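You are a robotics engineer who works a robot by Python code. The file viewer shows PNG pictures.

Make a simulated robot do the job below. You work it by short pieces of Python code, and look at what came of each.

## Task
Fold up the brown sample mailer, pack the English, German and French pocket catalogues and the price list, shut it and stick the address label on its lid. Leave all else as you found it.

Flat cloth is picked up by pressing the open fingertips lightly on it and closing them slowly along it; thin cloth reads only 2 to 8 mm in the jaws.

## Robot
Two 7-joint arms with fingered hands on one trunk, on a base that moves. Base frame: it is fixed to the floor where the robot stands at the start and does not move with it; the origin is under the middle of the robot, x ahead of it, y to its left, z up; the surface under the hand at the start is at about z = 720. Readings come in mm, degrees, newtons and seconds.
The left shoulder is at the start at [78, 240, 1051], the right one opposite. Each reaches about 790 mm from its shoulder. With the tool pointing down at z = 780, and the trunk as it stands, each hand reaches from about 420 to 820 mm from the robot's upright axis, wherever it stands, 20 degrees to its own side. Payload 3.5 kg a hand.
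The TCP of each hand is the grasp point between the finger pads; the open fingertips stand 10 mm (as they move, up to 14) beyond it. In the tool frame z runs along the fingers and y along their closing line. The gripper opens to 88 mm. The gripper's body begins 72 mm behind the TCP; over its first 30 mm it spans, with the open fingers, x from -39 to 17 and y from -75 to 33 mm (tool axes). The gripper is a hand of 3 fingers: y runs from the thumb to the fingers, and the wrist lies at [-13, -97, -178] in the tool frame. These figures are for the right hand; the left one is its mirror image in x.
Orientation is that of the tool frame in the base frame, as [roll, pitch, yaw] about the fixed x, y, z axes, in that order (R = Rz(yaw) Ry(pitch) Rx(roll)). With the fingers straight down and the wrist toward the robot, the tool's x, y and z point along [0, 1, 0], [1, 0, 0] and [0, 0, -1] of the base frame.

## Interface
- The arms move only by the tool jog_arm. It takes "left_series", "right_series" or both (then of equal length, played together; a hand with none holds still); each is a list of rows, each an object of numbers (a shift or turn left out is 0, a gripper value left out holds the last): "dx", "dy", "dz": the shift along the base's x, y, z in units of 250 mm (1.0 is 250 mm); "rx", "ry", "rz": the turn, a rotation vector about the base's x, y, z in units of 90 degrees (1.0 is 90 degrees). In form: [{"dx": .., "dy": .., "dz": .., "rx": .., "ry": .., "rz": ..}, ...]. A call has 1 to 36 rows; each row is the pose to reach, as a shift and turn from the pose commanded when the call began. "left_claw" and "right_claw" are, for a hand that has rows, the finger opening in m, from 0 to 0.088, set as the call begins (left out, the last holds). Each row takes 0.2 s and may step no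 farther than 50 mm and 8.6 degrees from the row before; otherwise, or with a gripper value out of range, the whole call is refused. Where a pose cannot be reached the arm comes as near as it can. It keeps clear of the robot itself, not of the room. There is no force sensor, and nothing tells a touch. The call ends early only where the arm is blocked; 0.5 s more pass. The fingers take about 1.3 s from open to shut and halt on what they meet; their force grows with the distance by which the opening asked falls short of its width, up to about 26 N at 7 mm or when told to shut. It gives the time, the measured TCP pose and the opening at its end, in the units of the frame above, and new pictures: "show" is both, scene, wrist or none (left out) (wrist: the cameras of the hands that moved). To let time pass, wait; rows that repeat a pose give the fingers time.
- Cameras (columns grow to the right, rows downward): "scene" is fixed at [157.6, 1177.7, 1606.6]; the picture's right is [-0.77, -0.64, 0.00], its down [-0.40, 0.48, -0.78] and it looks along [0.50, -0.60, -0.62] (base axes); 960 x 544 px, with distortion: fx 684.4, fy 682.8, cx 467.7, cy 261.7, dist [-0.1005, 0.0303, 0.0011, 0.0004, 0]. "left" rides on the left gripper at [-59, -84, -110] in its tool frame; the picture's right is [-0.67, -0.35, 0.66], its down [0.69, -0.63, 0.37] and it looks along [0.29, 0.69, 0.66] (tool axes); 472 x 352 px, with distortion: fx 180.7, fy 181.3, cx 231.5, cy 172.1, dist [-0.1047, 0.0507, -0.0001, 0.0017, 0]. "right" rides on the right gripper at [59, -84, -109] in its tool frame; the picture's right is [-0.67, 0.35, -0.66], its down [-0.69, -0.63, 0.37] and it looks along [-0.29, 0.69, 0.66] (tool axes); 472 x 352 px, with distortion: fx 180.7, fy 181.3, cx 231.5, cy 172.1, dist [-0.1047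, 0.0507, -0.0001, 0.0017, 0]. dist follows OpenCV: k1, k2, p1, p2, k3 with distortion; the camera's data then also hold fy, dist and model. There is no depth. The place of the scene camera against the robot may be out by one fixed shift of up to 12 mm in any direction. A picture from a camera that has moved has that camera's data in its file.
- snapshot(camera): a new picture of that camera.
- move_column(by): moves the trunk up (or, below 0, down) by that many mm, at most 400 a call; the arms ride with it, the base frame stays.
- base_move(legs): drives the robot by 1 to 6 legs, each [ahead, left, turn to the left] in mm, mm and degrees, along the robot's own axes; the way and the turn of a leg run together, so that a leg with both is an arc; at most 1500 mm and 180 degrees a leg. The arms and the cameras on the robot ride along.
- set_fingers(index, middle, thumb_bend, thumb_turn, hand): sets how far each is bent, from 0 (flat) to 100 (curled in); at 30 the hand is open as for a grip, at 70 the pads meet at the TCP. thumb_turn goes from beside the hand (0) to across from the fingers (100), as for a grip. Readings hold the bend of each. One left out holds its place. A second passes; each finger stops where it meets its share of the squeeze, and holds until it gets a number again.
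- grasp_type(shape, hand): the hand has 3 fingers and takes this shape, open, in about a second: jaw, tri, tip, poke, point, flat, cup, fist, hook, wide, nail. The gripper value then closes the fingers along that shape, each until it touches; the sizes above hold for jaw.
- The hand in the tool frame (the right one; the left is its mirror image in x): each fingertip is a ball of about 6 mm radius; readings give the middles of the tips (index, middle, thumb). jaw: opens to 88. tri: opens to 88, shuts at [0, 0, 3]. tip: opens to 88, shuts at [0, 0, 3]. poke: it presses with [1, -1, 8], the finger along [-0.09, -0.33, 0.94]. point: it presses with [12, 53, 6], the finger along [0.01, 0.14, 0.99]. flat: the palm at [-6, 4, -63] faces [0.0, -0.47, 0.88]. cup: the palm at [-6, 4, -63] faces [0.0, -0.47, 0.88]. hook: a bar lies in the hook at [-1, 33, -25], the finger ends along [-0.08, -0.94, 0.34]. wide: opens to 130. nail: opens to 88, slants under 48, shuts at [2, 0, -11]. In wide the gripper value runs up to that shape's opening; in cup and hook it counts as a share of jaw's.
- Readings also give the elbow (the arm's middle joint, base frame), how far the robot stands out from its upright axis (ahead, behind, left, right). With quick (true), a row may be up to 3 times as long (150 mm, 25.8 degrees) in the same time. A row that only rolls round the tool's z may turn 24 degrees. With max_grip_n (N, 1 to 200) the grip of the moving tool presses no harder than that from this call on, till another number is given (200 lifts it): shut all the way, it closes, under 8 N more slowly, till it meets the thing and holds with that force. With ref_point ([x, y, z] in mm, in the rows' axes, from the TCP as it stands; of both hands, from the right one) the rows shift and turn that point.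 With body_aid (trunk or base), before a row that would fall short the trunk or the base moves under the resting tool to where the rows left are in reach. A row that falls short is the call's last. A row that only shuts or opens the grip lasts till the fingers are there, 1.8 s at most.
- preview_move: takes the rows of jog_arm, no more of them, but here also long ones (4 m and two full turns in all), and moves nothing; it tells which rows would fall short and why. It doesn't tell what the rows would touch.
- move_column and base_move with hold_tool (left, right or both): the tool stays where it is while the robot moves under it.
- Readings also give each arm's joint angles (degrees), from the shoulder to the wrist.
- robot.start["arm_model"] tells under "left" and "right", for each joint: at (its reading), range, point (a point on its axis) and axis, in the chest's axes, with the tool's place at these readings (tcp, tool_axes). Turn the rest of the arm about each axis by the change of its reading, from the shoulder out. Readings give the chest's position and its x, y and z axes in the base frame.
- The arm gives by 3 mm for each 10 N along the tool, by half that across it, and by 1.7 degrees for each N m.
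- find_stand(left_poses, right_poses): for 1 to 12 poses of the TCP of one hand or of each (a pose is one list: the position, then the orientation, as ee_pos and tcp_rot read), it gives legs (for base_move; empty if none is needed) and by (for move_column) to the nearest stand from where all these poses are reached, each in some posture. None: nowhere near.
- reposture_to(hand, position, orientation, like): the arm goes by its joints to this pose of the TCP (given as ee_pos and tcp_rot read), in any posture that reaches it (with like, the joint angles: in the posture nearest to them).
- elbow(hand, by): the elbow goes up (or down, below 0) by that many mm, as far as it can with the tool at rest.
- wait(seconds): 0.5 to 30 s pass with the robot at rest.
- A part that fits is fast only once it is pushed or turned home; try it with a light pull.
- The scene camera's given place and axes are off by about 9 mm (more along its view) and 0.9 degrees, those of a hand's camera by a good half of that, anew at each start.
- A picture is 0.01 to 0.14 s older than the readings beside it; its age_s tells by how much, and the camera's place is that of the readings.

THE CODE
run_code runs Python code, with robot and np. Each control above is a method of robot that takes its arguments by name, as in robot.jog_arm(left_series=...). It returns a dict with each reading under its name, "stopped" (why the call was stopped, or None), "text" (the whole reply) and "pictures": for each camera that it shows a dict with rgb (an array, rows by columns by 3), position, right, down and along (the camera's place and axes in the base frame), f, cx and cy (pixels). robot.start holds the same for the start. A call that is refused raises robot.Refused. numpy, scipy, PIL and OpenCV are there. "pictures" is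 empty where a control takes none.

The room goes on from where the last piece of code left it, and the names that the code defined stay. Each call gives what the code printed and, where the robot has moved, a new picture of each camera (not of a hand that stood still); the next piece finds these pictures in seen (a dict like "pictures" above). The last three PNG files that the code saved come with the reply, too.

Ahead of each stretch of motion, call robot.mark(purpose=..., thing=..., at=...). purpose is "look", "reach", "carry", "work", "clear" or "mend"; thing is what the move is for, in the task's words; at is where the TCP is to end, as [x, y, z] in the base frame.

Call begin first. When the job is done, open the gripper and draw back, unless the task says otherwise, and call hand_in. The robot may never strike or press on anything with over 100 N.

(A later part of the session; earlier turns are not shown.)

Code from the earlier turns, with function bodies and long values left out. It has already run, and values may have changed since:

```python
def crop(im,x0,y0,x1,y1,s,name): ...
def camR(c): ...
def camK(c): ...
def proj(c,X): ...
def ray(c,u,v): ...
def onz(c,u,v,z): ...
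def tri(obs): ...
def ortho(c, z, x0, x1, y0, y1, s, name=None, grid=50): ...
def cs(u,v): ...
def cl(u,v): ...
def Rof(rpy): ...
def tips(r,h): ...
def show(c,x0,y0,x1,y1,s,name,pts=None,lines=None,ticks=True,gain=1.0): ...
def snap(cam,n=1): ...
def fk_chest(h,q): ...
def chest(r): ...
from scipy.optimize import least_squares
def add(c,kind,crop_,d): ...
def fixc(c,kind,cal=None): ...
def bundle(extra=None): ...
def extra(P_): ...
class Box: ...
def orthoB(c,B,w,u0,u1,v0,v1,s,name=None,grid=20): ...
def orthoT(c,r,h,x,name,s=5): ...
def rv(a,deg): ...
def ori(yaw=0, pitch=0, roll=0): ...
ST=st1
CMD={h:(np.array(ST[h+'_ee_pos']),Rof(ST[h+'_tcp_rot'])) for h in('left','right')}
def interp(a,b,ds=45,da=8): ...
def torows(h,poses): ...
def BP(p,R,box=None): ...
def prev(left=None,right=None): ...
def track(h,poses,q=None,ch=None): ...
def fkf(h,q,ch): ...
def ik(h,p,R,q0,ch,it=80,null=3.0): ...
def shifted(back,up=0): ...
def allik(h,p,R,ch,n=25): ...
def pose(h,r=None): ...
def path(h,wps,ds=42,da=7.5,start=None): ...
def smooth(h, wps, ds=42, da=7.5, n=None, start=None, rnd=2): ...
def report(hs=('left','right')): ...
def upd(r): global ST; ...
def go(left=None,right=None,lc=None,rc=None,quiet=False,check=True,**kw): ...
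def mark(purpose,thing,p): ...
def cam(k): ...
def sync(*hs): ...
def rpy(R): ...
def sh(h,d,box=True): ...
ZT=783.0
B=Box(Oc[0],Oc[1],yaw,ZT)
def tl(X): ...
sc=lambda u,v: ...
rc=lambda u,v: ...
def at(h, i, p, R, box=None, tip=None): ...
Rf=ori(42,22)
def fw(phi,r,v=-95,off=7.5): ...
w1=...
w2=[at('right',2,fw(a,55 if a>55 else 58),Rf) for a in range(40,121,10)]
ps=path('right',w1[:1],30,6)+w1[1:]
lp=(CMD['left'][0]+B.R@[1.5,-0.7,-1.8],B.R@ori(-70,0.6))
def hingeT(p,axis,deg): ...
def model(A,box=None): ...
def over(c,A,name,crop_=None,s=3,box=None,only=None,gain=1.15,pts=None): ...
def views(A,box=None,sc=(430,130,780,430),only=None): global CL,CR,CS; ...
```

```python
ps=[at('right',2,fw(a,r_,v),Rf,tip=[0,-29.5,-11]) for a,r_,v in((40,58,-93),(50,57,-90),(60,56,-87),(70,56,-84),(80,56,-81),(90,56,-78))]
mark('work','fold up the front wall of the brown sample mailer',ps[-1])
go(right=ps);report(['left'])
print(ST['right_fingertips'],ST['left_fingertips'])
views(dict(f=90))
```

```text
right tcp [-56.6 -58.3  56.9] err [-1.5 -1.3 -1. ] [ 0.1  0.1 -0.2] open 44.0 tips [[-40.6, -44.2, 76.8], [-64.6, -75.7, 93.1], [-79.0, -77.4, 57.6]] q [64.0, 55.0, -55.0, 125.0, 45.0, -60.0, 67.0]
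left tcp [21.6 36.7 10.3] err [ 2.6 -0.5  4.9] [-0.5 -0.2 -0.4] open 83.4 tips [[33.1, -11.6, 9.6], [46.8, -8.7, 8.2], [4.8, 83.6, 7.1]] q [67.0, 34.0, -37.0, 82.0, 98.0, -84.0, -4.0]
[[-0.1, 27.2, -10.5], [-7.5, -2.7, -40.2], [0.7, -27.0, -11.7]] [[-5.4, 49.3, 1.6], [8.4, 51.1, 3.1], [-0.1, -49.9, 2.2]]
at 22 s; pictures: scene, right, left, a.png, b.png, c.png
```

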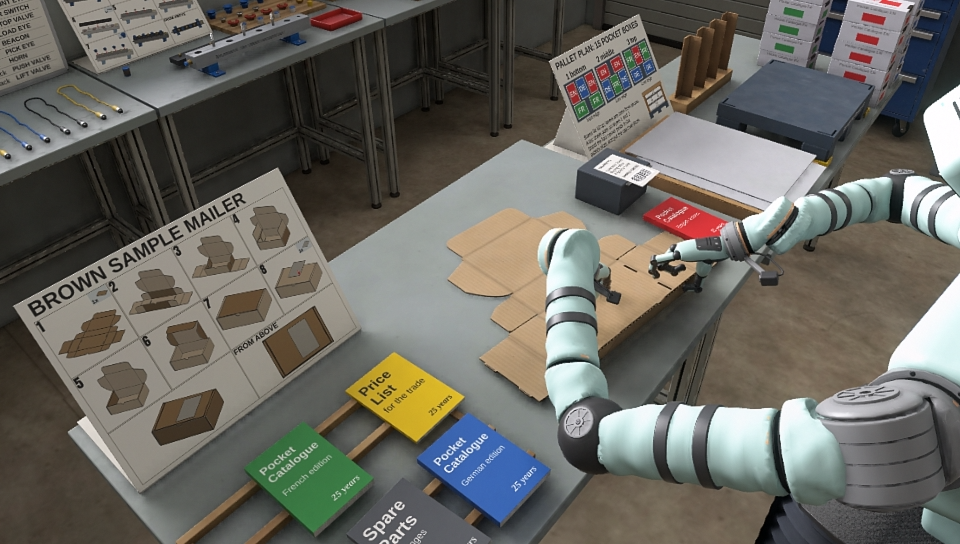

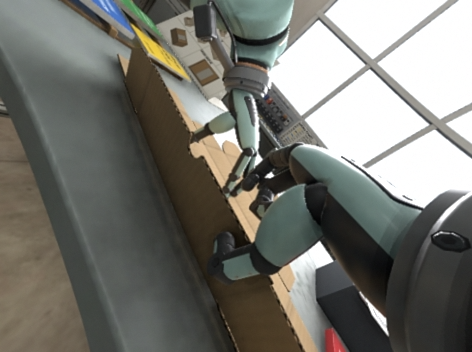

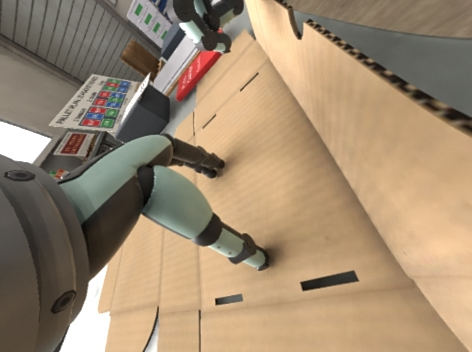

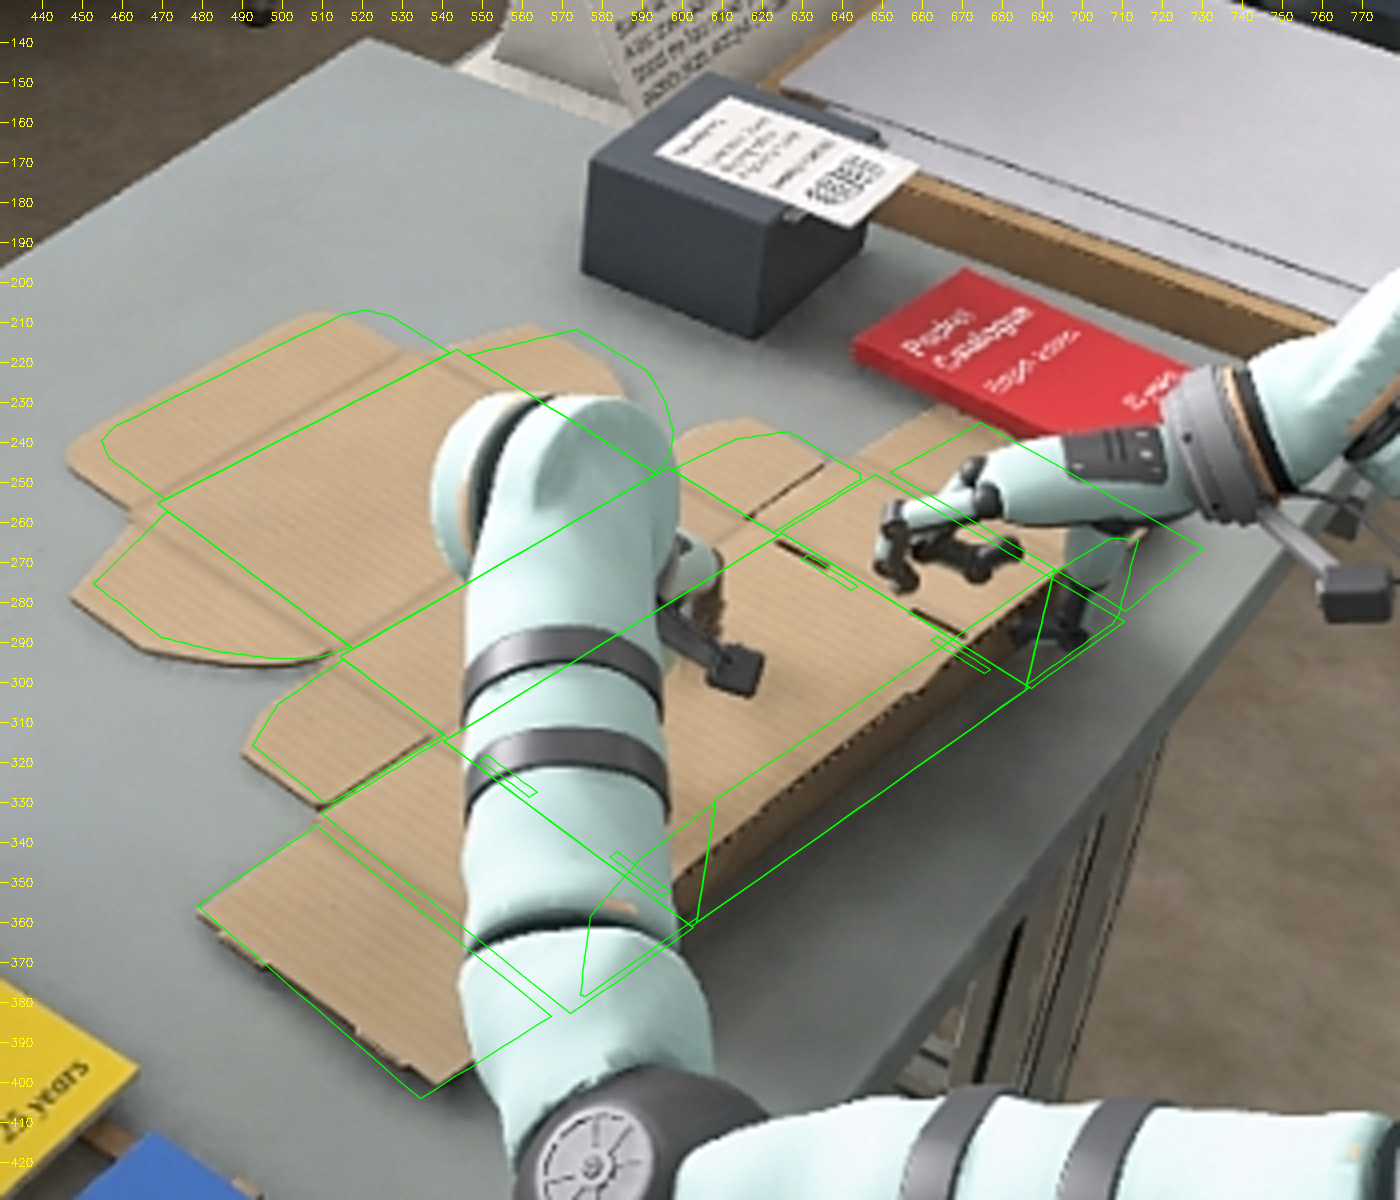

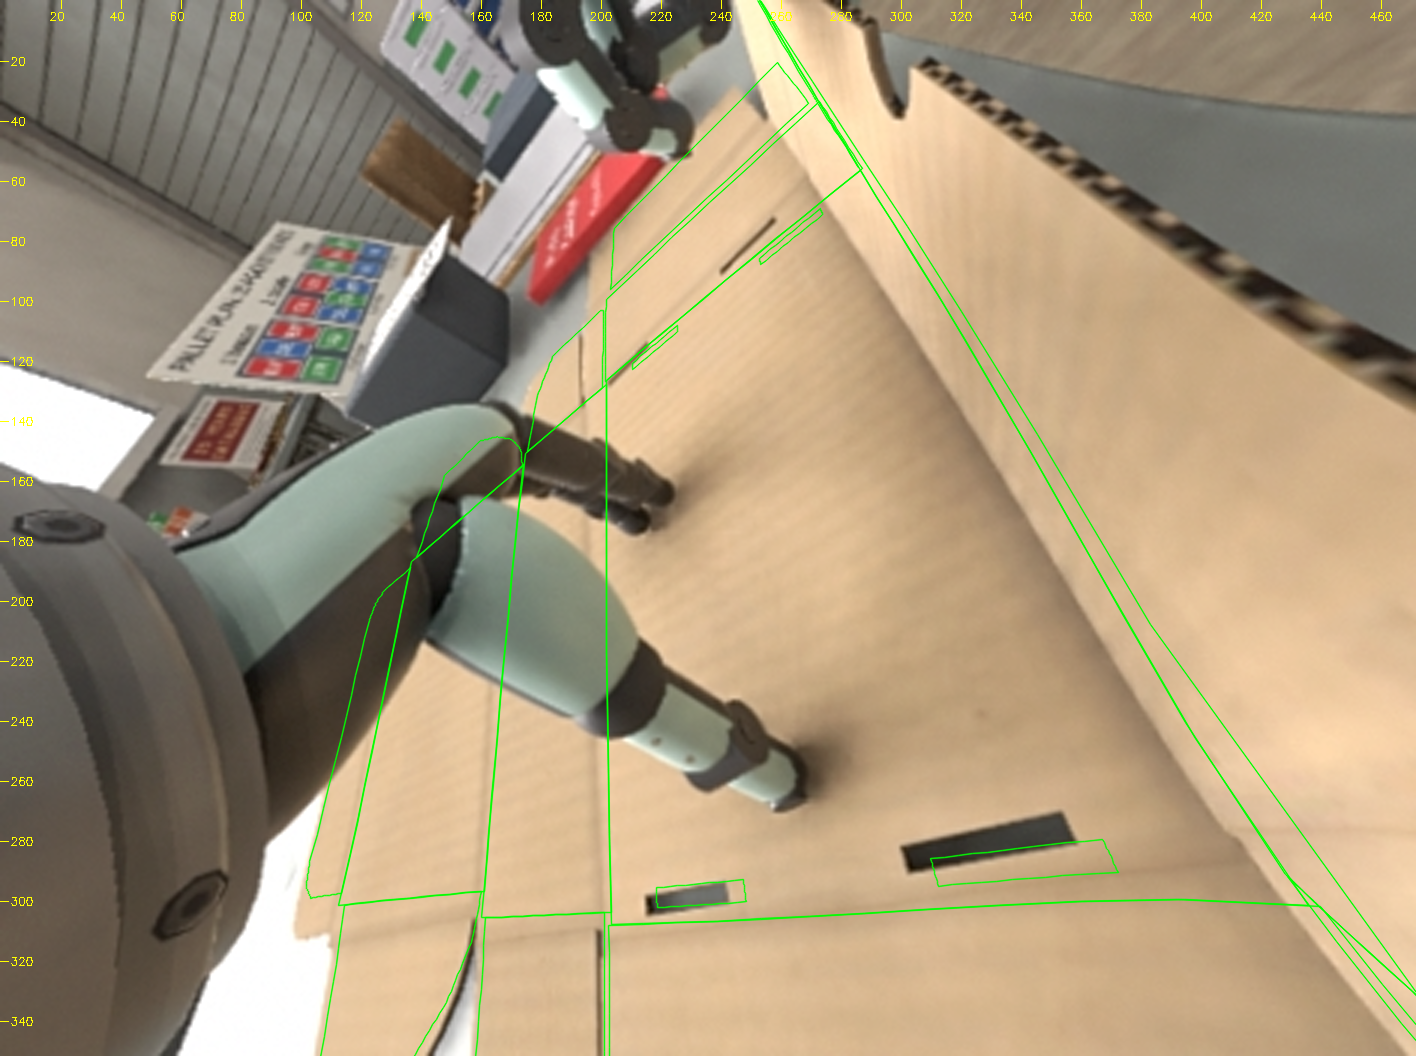

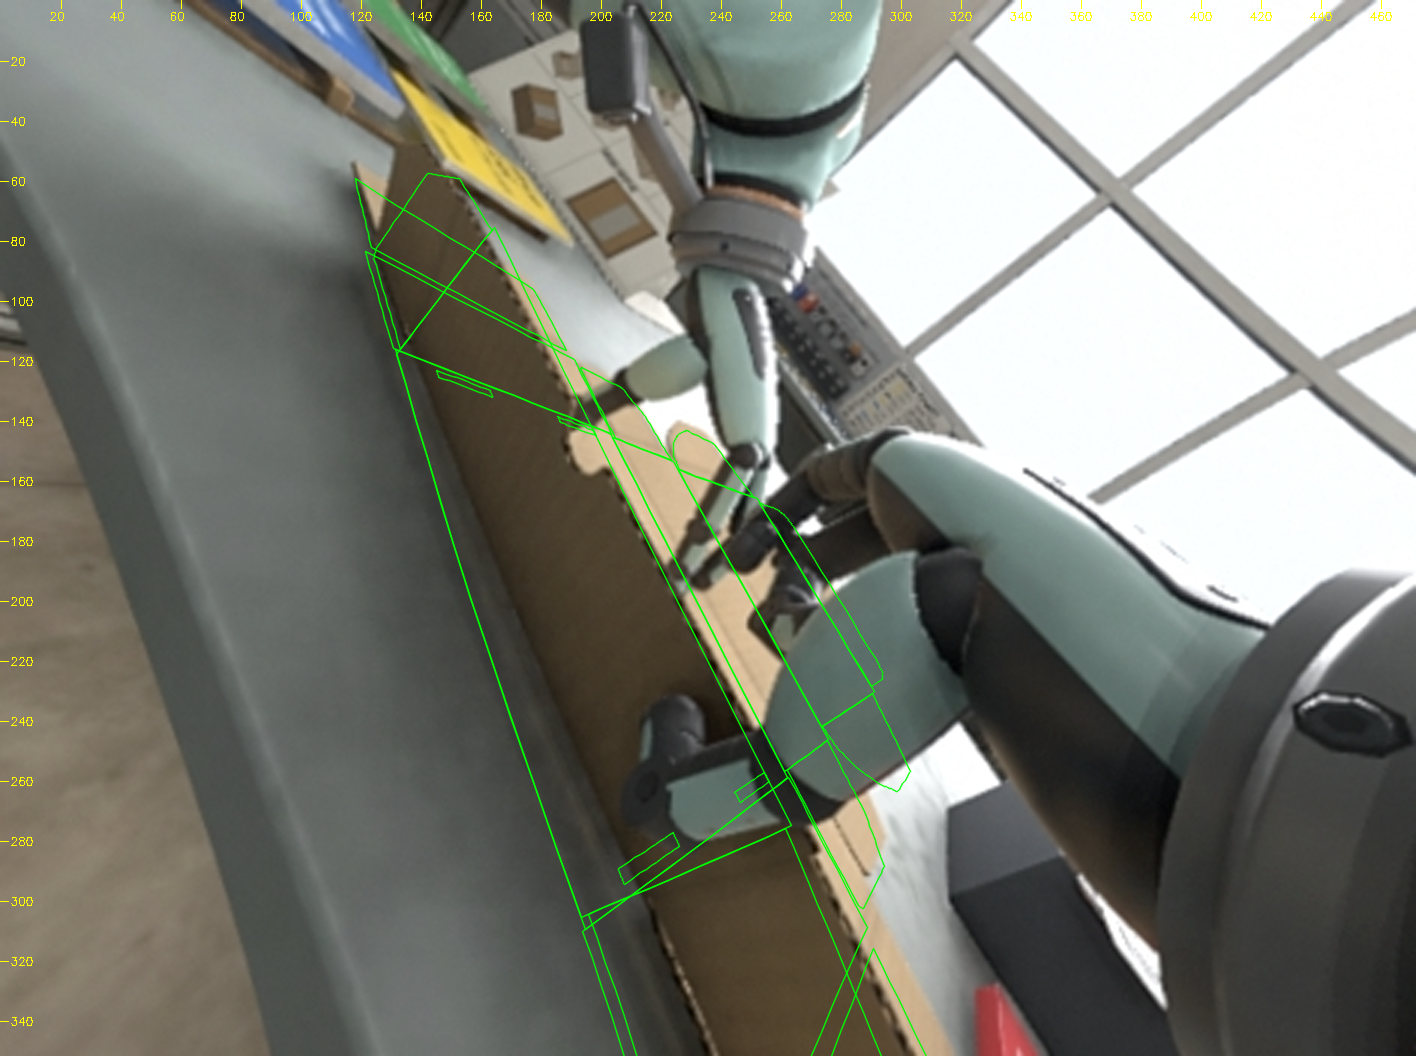

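```python
def frames(A,b):
    g=lambda k:A.get(k,0.);w=1.0
    T0=np.eye(4);T0[:3,:3]=b.R;T0[:3,3]=b.o
    T0=T0@hingeT([71,0,0],[0,1,0],g('tilt'))@hingeT([0,110,0],[-1,0,0],g('roll'));T0[2,3]+=g('dz')
    F={'base':T0};F['f']=T0@hingeT([-71,0,w],[0,1,0],g('f'));F['b']=T0@hingeT([71,0,w],[0,-1,0],g('b'));F['lid']=F['b']@hingeT([140.5,0,w],[0,-1,0],g('lid'));F['tuck']=F['lid']@hingeT([278.5,0,w],[0,-1,0],g('tuck'))
    for s,n in((1,'L'),(-1,'R')):
        F['fe'+n]=F['f']@hingeT([0,107*s,w],[s,0,0],g('fe'+n));F['be'+n]=F['b']@hingeT([0,107*s,w],[s,0,0],g('be'+n));F['lf'+n]=F['lid']@hingeT([0,99*s,w],[s,0,0],g('lf'+n))
        F['o'+n]=T0@hingeT([0,110*s,w],[s,0,0],g('o'+n));F['i'+n]=F['o'+n]@hingeT([0,179.5*s,w],[s,0,0],g('i'+n)/2)@hingeT([0,186*s,w],[s,0,0],g('i'+n)/2)
    return F
def mp(A,panel,u,v,w=1.,box=None): return (frames(A,box or B)[panel]@[u,v,w,1])[:3]
def px(crop_,s,u,v): return ((u+.5)/s-.5+crop_[0],(v+.5)/s-.5+crop_[1])
def fit(obs,A,free,posefree=True):
    # obs: (cam,(u,v),panel,(pu,pv)) point, or (cam,(u,v),panel,(pu,pv),(pu2,pv2)) a point on that line
    def un(x):
        A2=dict(A);A2.update(dict(zip(free,x[3:])));return A2,Box(B.o[0]+x[0],B.o[1]+x[1],B.yaw+x[2],ZT)
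    def f(x):
        A2,b=un(x);F=frames(A2,b);res=[]
        for o in obs:
            c=o[0];d=ray(c,*o[1]);X=(F[o[2]]@[o[3][0],o[3][1],1.5,1])[:3]-c['position']
            if len(o)==4: res+=list(np.cross(d,X))
            else:
                Y=(F[o[2]]@[o[4][0],o[4][1],1.5,1])[:3]-c['position'];n=np.cross(d,Y-X);res+=[n@X/np.linalg.norm(n),0,0]
        return np.array(res+list(x[:3]*(0.02 if posefree else 10))+list((x[3:]-x0[3:])*0.003))
    x0=np.array([0,0,0]+[A.get(k,0.) for k in free],float)
    s=least_squares(f,x0,loss='soft_l1');A2,b=un(s.x)
    print('shift',s.x[:3].round(1),'pose',b.o.round(1),round(b.yaw,1),{k:round(A2[k],1) for k in free},'res',np.linalg.norm(s.fun[:3*len(obs)].reshape(-1,3),axis=1).round(1))
    return A2,b
S_=lambda u,v,cr=(430,130),s=4:(CS,px(cr,s,u,v))
L_=lambda u,v,cr=(0,0),s=3:(CL,px(cr,s,u,v))
R_=lambda u,v,cr=(0,0),s=3:(CR,px(cr,s,u,v))
A,B=fit([(*S_(70,595),'base',(251,159)),(*S_(244,754),'base',(122,174)),(*S_(744,519),'base',(74,-107)),(*S_(801,557),'base',(37.7,-104.2)),(*S_(938,626),'base',(-37.7,-104.2)),
 (*L_(988,843),'base',(-37.7,104.2)),(*L_(687,898),'base',(37.7,104.2)),(*L_(748,245),'base',(-37.7,-104.2)),(*L_(915,62),'f',(-139.5,11)),(*L_(1400,395),'f',(-139.5,11),(-139.5,107))],dict(f=80),['f','tilt'])
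report()
```

```text
shift [ 8.6 -3.   3.4] pose [541.8 341.2 783. ] -7.5 {'f': np.float64(69.5), 'tilt': np.float64(2.1)} res [5.3 0.3 0.  1.4 0.6 1.1 0.5 2.2 2.7 0.6]
left tcp [14.9 37.2 10.3] err [ 2.6 -0.6  4.9] [-0.5 -0.1 -0.4] open 83.4 tips [[23.5, -11.7, 9.6], [37.3, -9.6, 8.2], [0.8, 85.0, 7.1]] q [67.0, 34.0, -37.0, 82.0, 98.0, -84.0, -4.0]
right tcp [-68.8 -53.   56.9] err [-1.6 -1.2 -1. ] [ 0.2  0.1 -0.2] open 44.0 tips [[-52.0, -39.8, 76.8], [-77.8, -69.9, 93.1], [-92.3, -70.7, 57.6]] q [64.0, 55.0, -55.0, 125.0, 45.0, -60.0, 67.0]
at 22 s; pictures: none, as the robot has not moved
```

```python
Rf=B.R.T@CMD['right'][1]
ps=[at('right',2,fw(a,r_,v),Rf,tip=[0,-28.5,-11]) for a,r_,v in((80,57,-66),(90,57,-62),(100,57,-58),(110,57,-55),(120,57,-53),(123,57,-52))]
mark('work','overfold the front wall of the brown sample mailer',ps[-1])
lp=(CMD['left'][0]+[0,0,-2.5],B.R@ori(-73.4,-0.6))
go(left=[lp],right=ps)
print(ST['right_fingertips'],ST['left_fingertips'])
views(dict(f=120))
```

```text
left tcp [13.6 37.1  8.3] err [ 1.3 -0.7  5.4] [-1.2 -0.6 -0.2] open 87.8 tips [[22.3, -11.7, 7.3], [35.8, -7.4, 6.3], [-1.7, 85.7, 6.6]] q [67.0, 34.0, -37.0, 81.0, 98.0, -84.0, -4.0]
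right tcp [-23.7 -32.4  53.8] err [-1.3  0.5  0.4] [ 0.1  0.2 -0.2] open 44.0 tips [[-6.9, -19.3, 73.7], [-32.7, -49.3, 90.1], [-47.2, -50.2, 54.6]] q [68.0, 49.0, -57.0, 114.0, 47.0, -56.0, 61.0]
[[-0.1, 27.2, -10.5], [-7.5, -2.7, -40.2], [0.7, -27.0, -11.7]] [[-5.4, 49.3, 1.6], [8.8, 49.0, 2.6], [-1.0, -50.9, 1.1]]
at 23 s; pictures: scene, right, left, a.png, b.png, c.png
```

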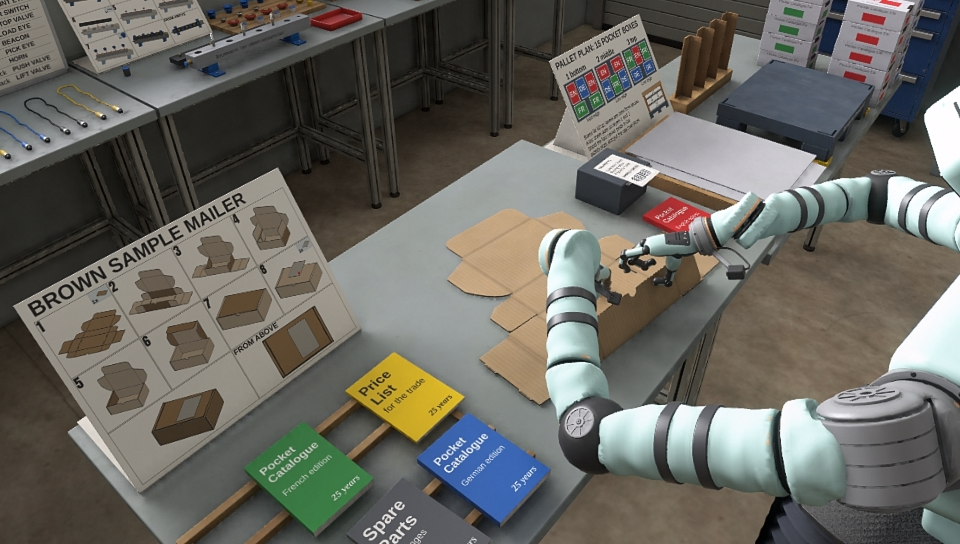

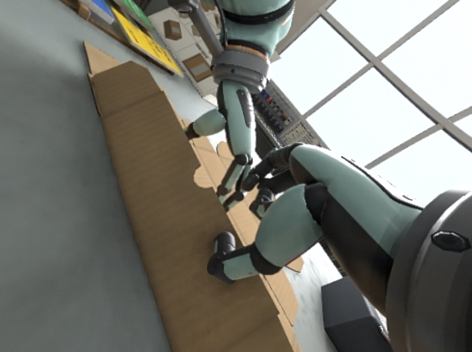

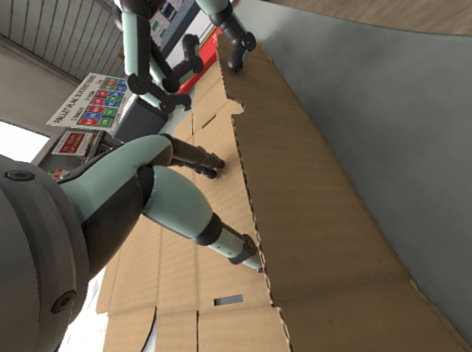

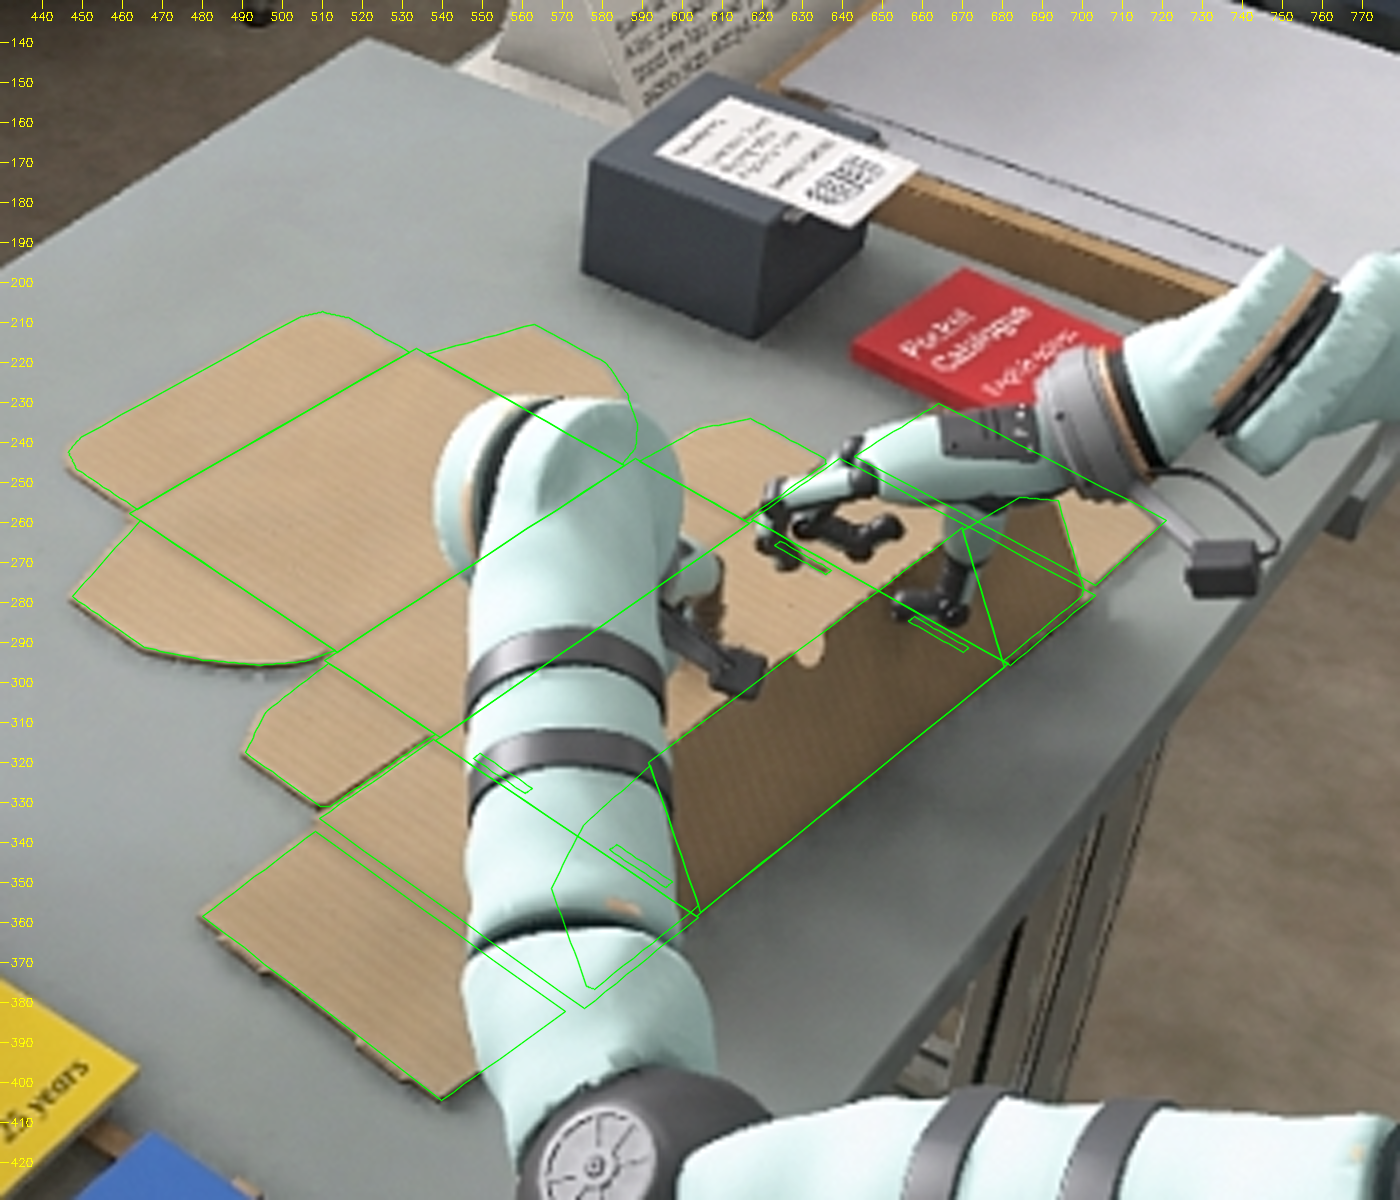

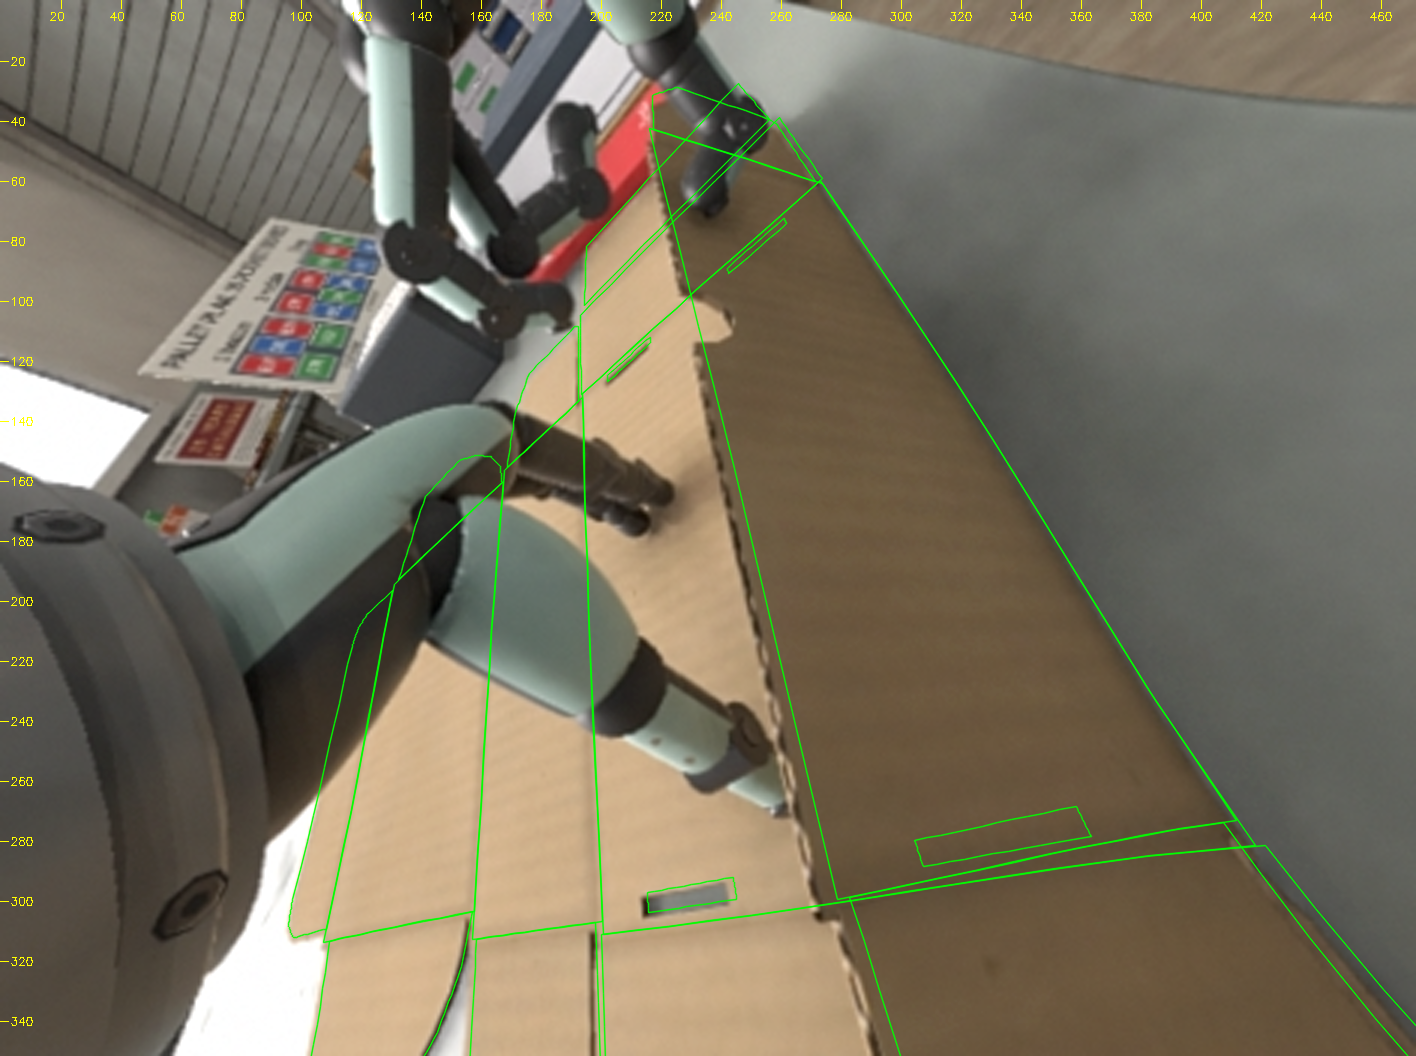

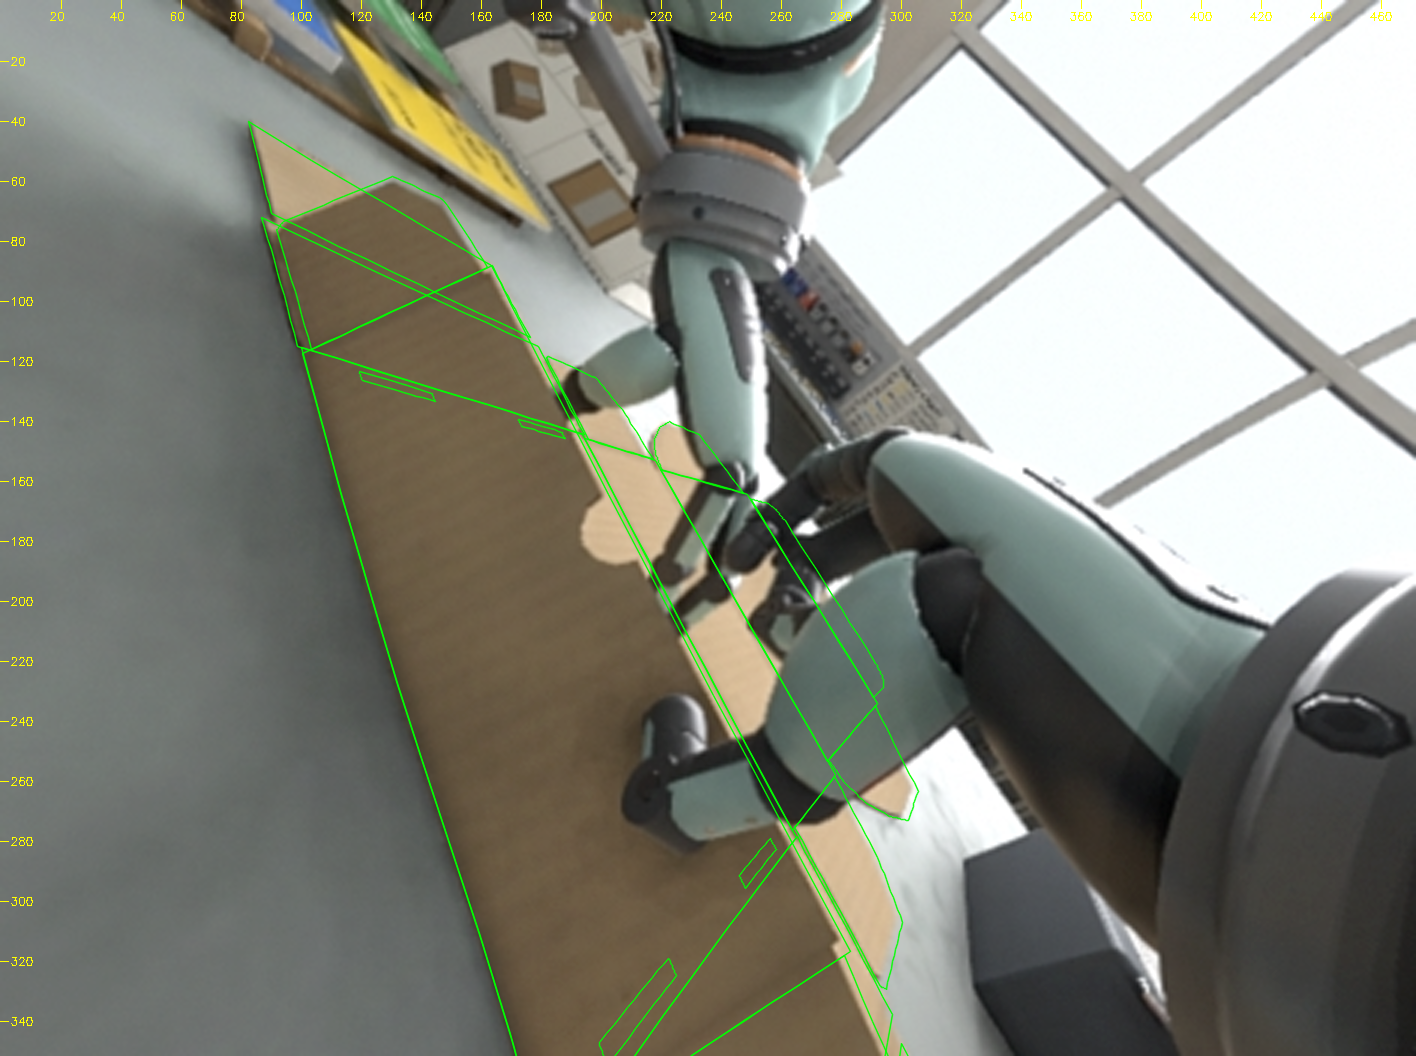

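```python
ps=[at('right',2,fw(a,r_,v),Rf,tip=[0,-28.5,-11]) for a,r_,v in((112,57,-54),(98,57,-62),(84,57,-78),(72,57,-100),(66,56,-120))]
mark('reach','front right ear of the brown sample mailer',ps[-1])
go(right=ps)
views(dict(f=90))
```

```text
right tcp [ -79.1 -101.    49. ] err [-2.3 -0.1 -0.6] [0.2 0.1 0. ] open 44.0 tips [[-62.3, -87.8, 68.9], [-88.0, -117.9, 85.2], [-102.5, -118.8, 49.7]] q [59.0, 64.0, -54.0, 128.0, 44.0, -51.0, 63.0]
at 25 s; pictures: scene, right, a.png, b.png, c.png
```

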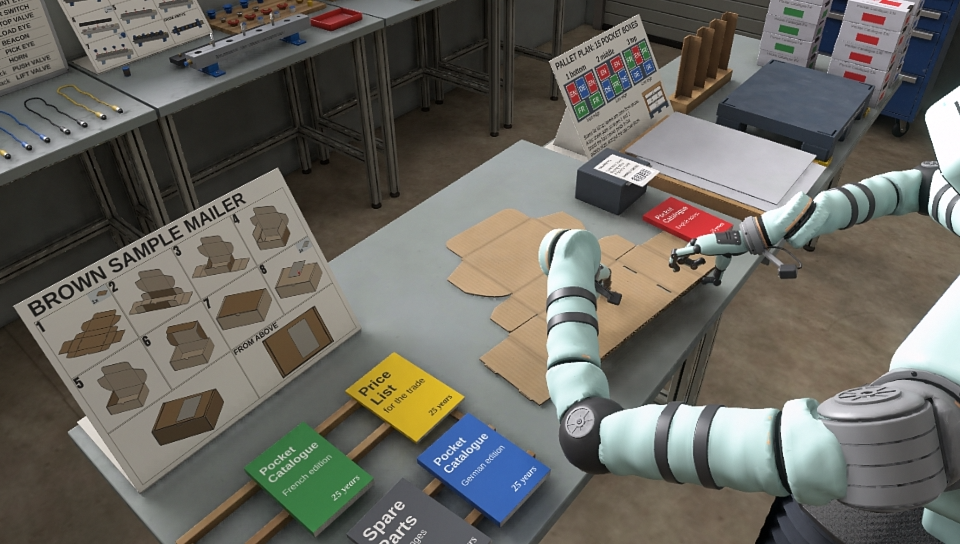

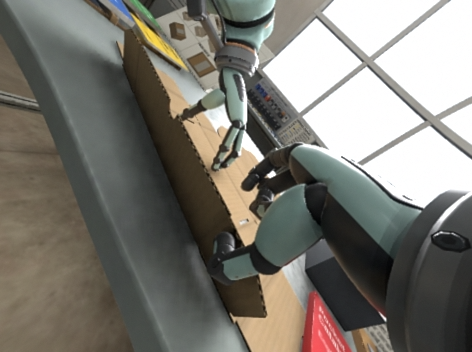

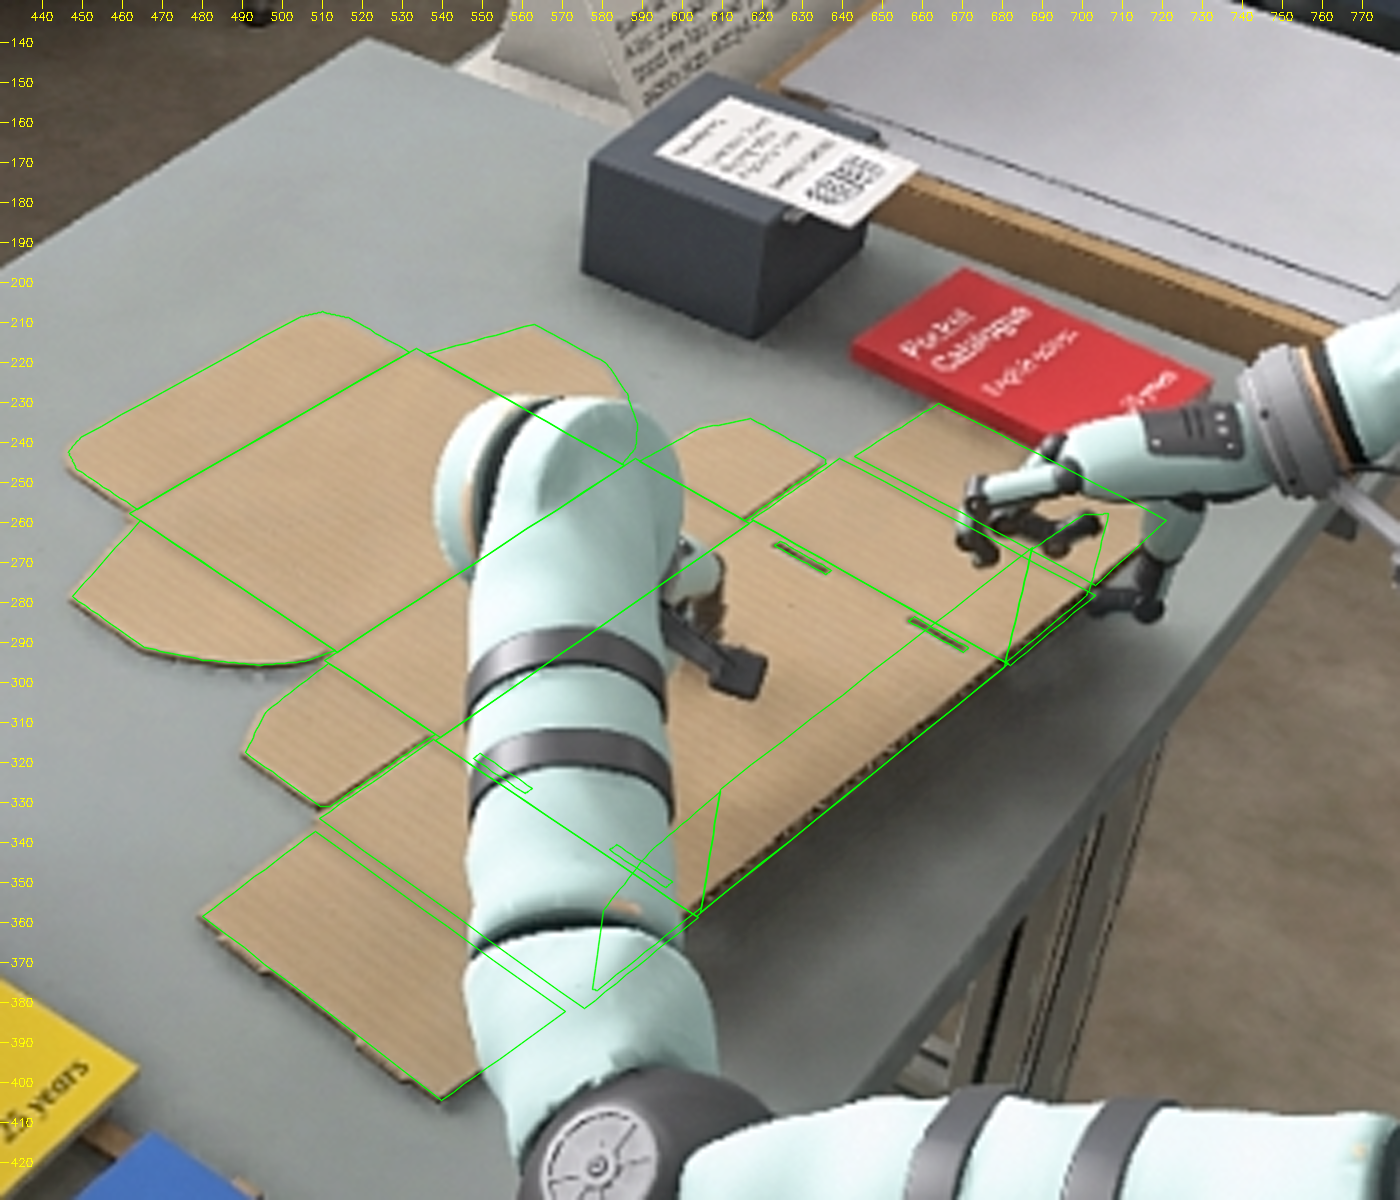

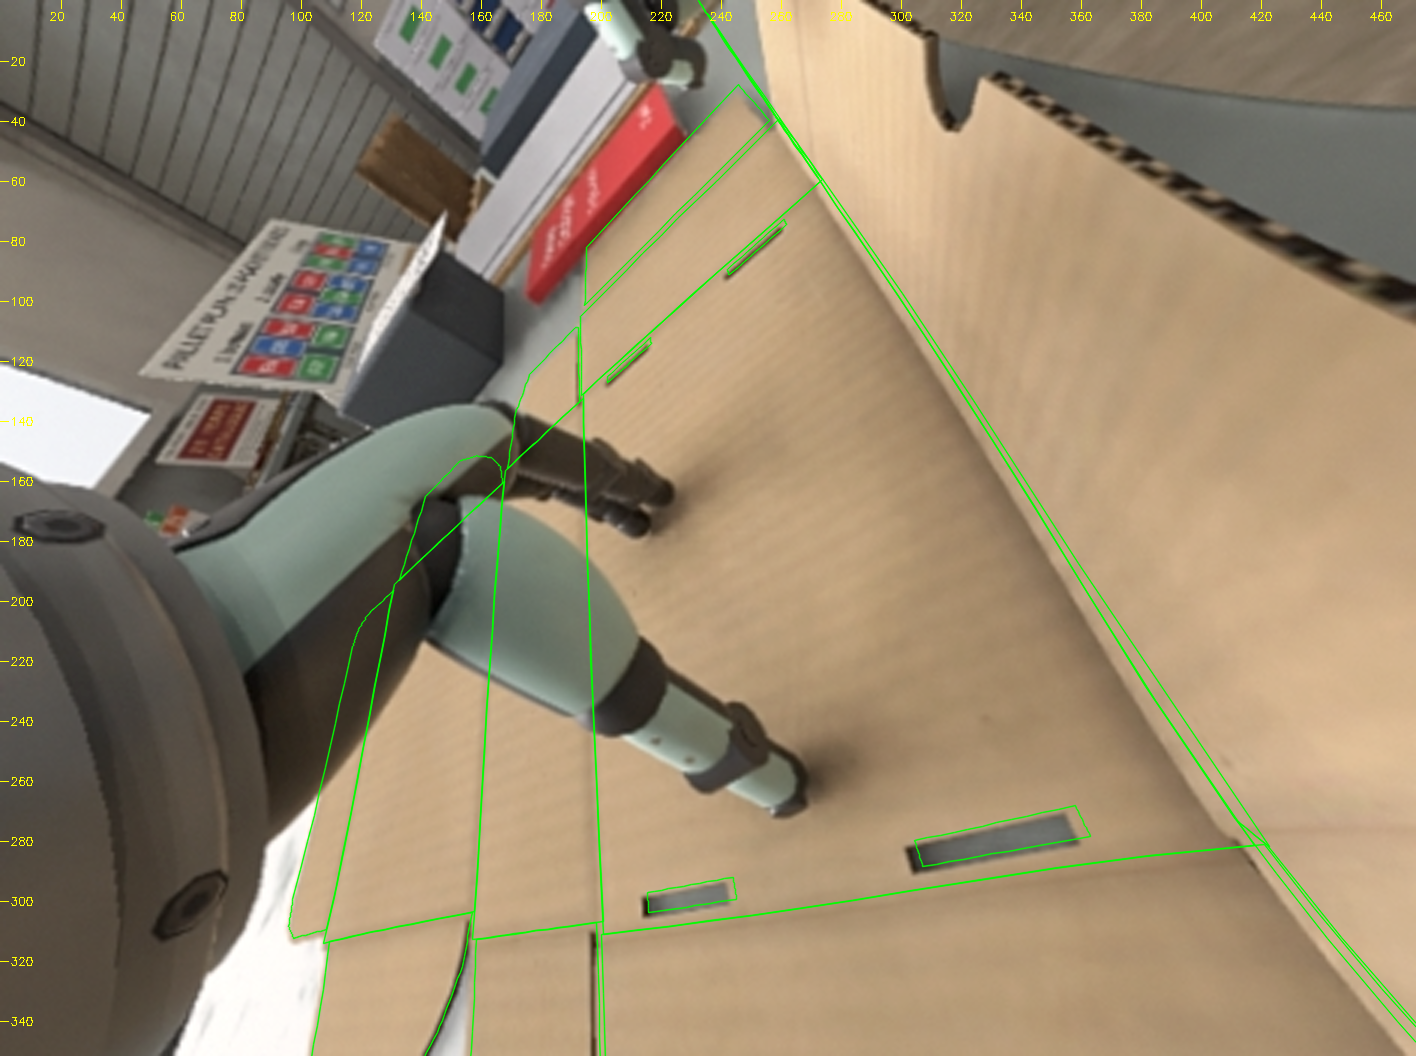

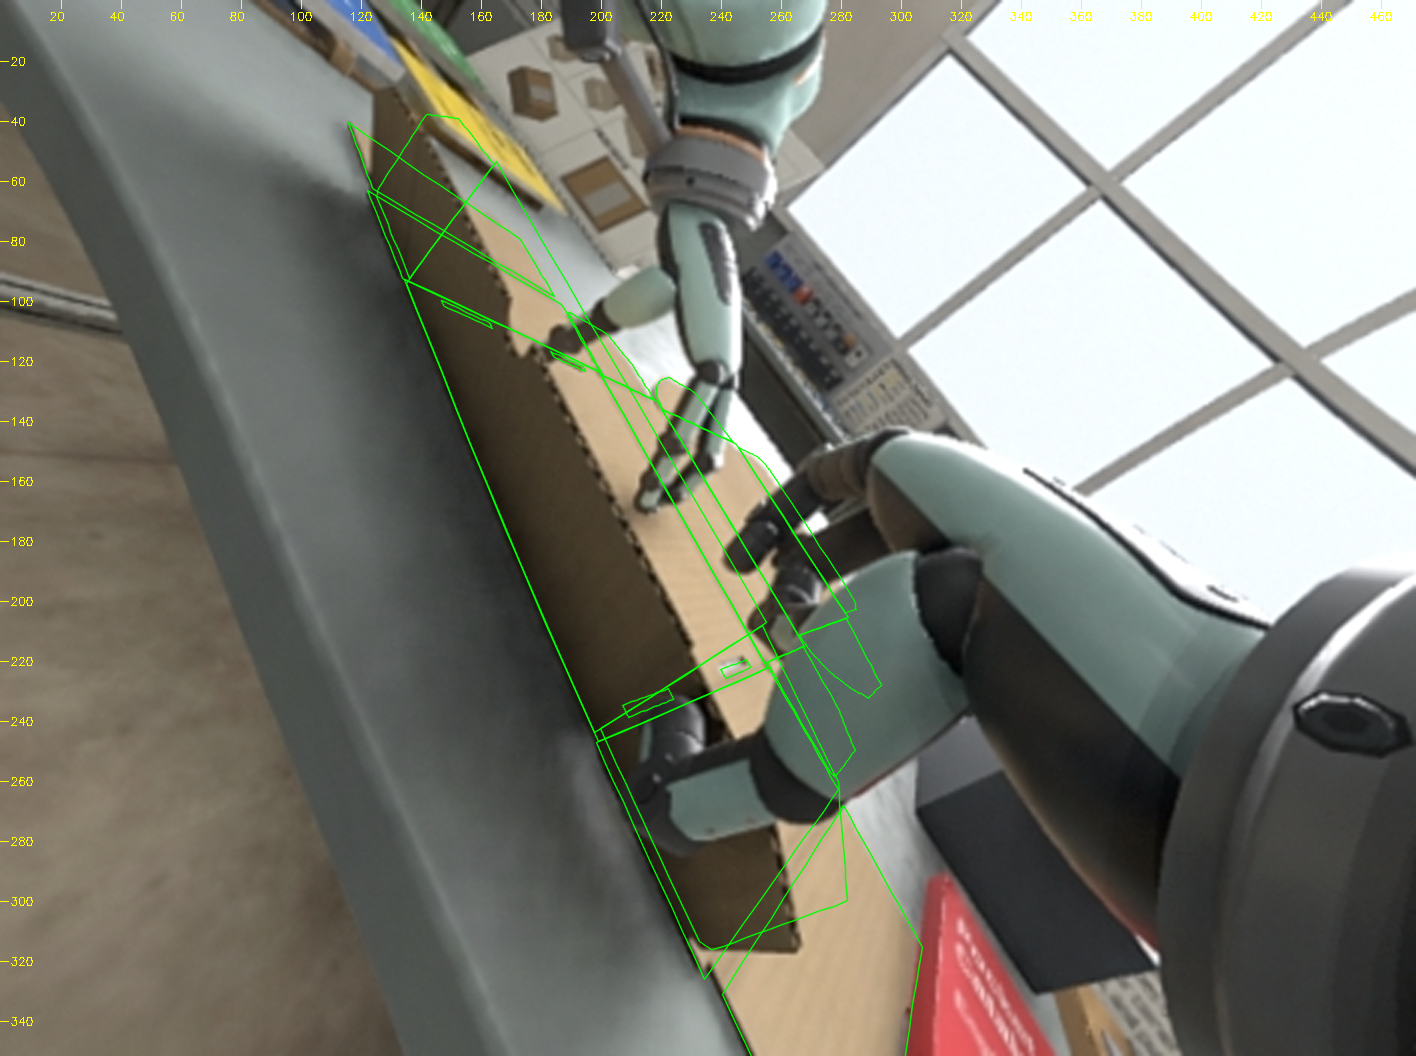

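```python
ps=[at('right',2,fw(a,r_,v),Rf,tip=[0,-28.5,-11]) for a,r_,v in((54,56,-127),(42,56,-135),(32,56,-142))]
mark('reach','front right ear of the brown sample mailer',ps[-1])
go(right=ps)
views(dict(f=45))
```

```text
right tcp [ -99.8 -121.2   25.2] err [-1.2  1.8  0.4] [0.2 0.1 0. ] open 44.0 tips [[-83.1, -108.0, 45.1], [-108.8, -138.1, 61.4], [-123.2, -139.0, 25.9]] q [51.0, 68.0, -52.0, 131.0, 38.0, -47.0, 62.0]
at 26 s; pictures: scene, right, a.png, b.png, c.png
```

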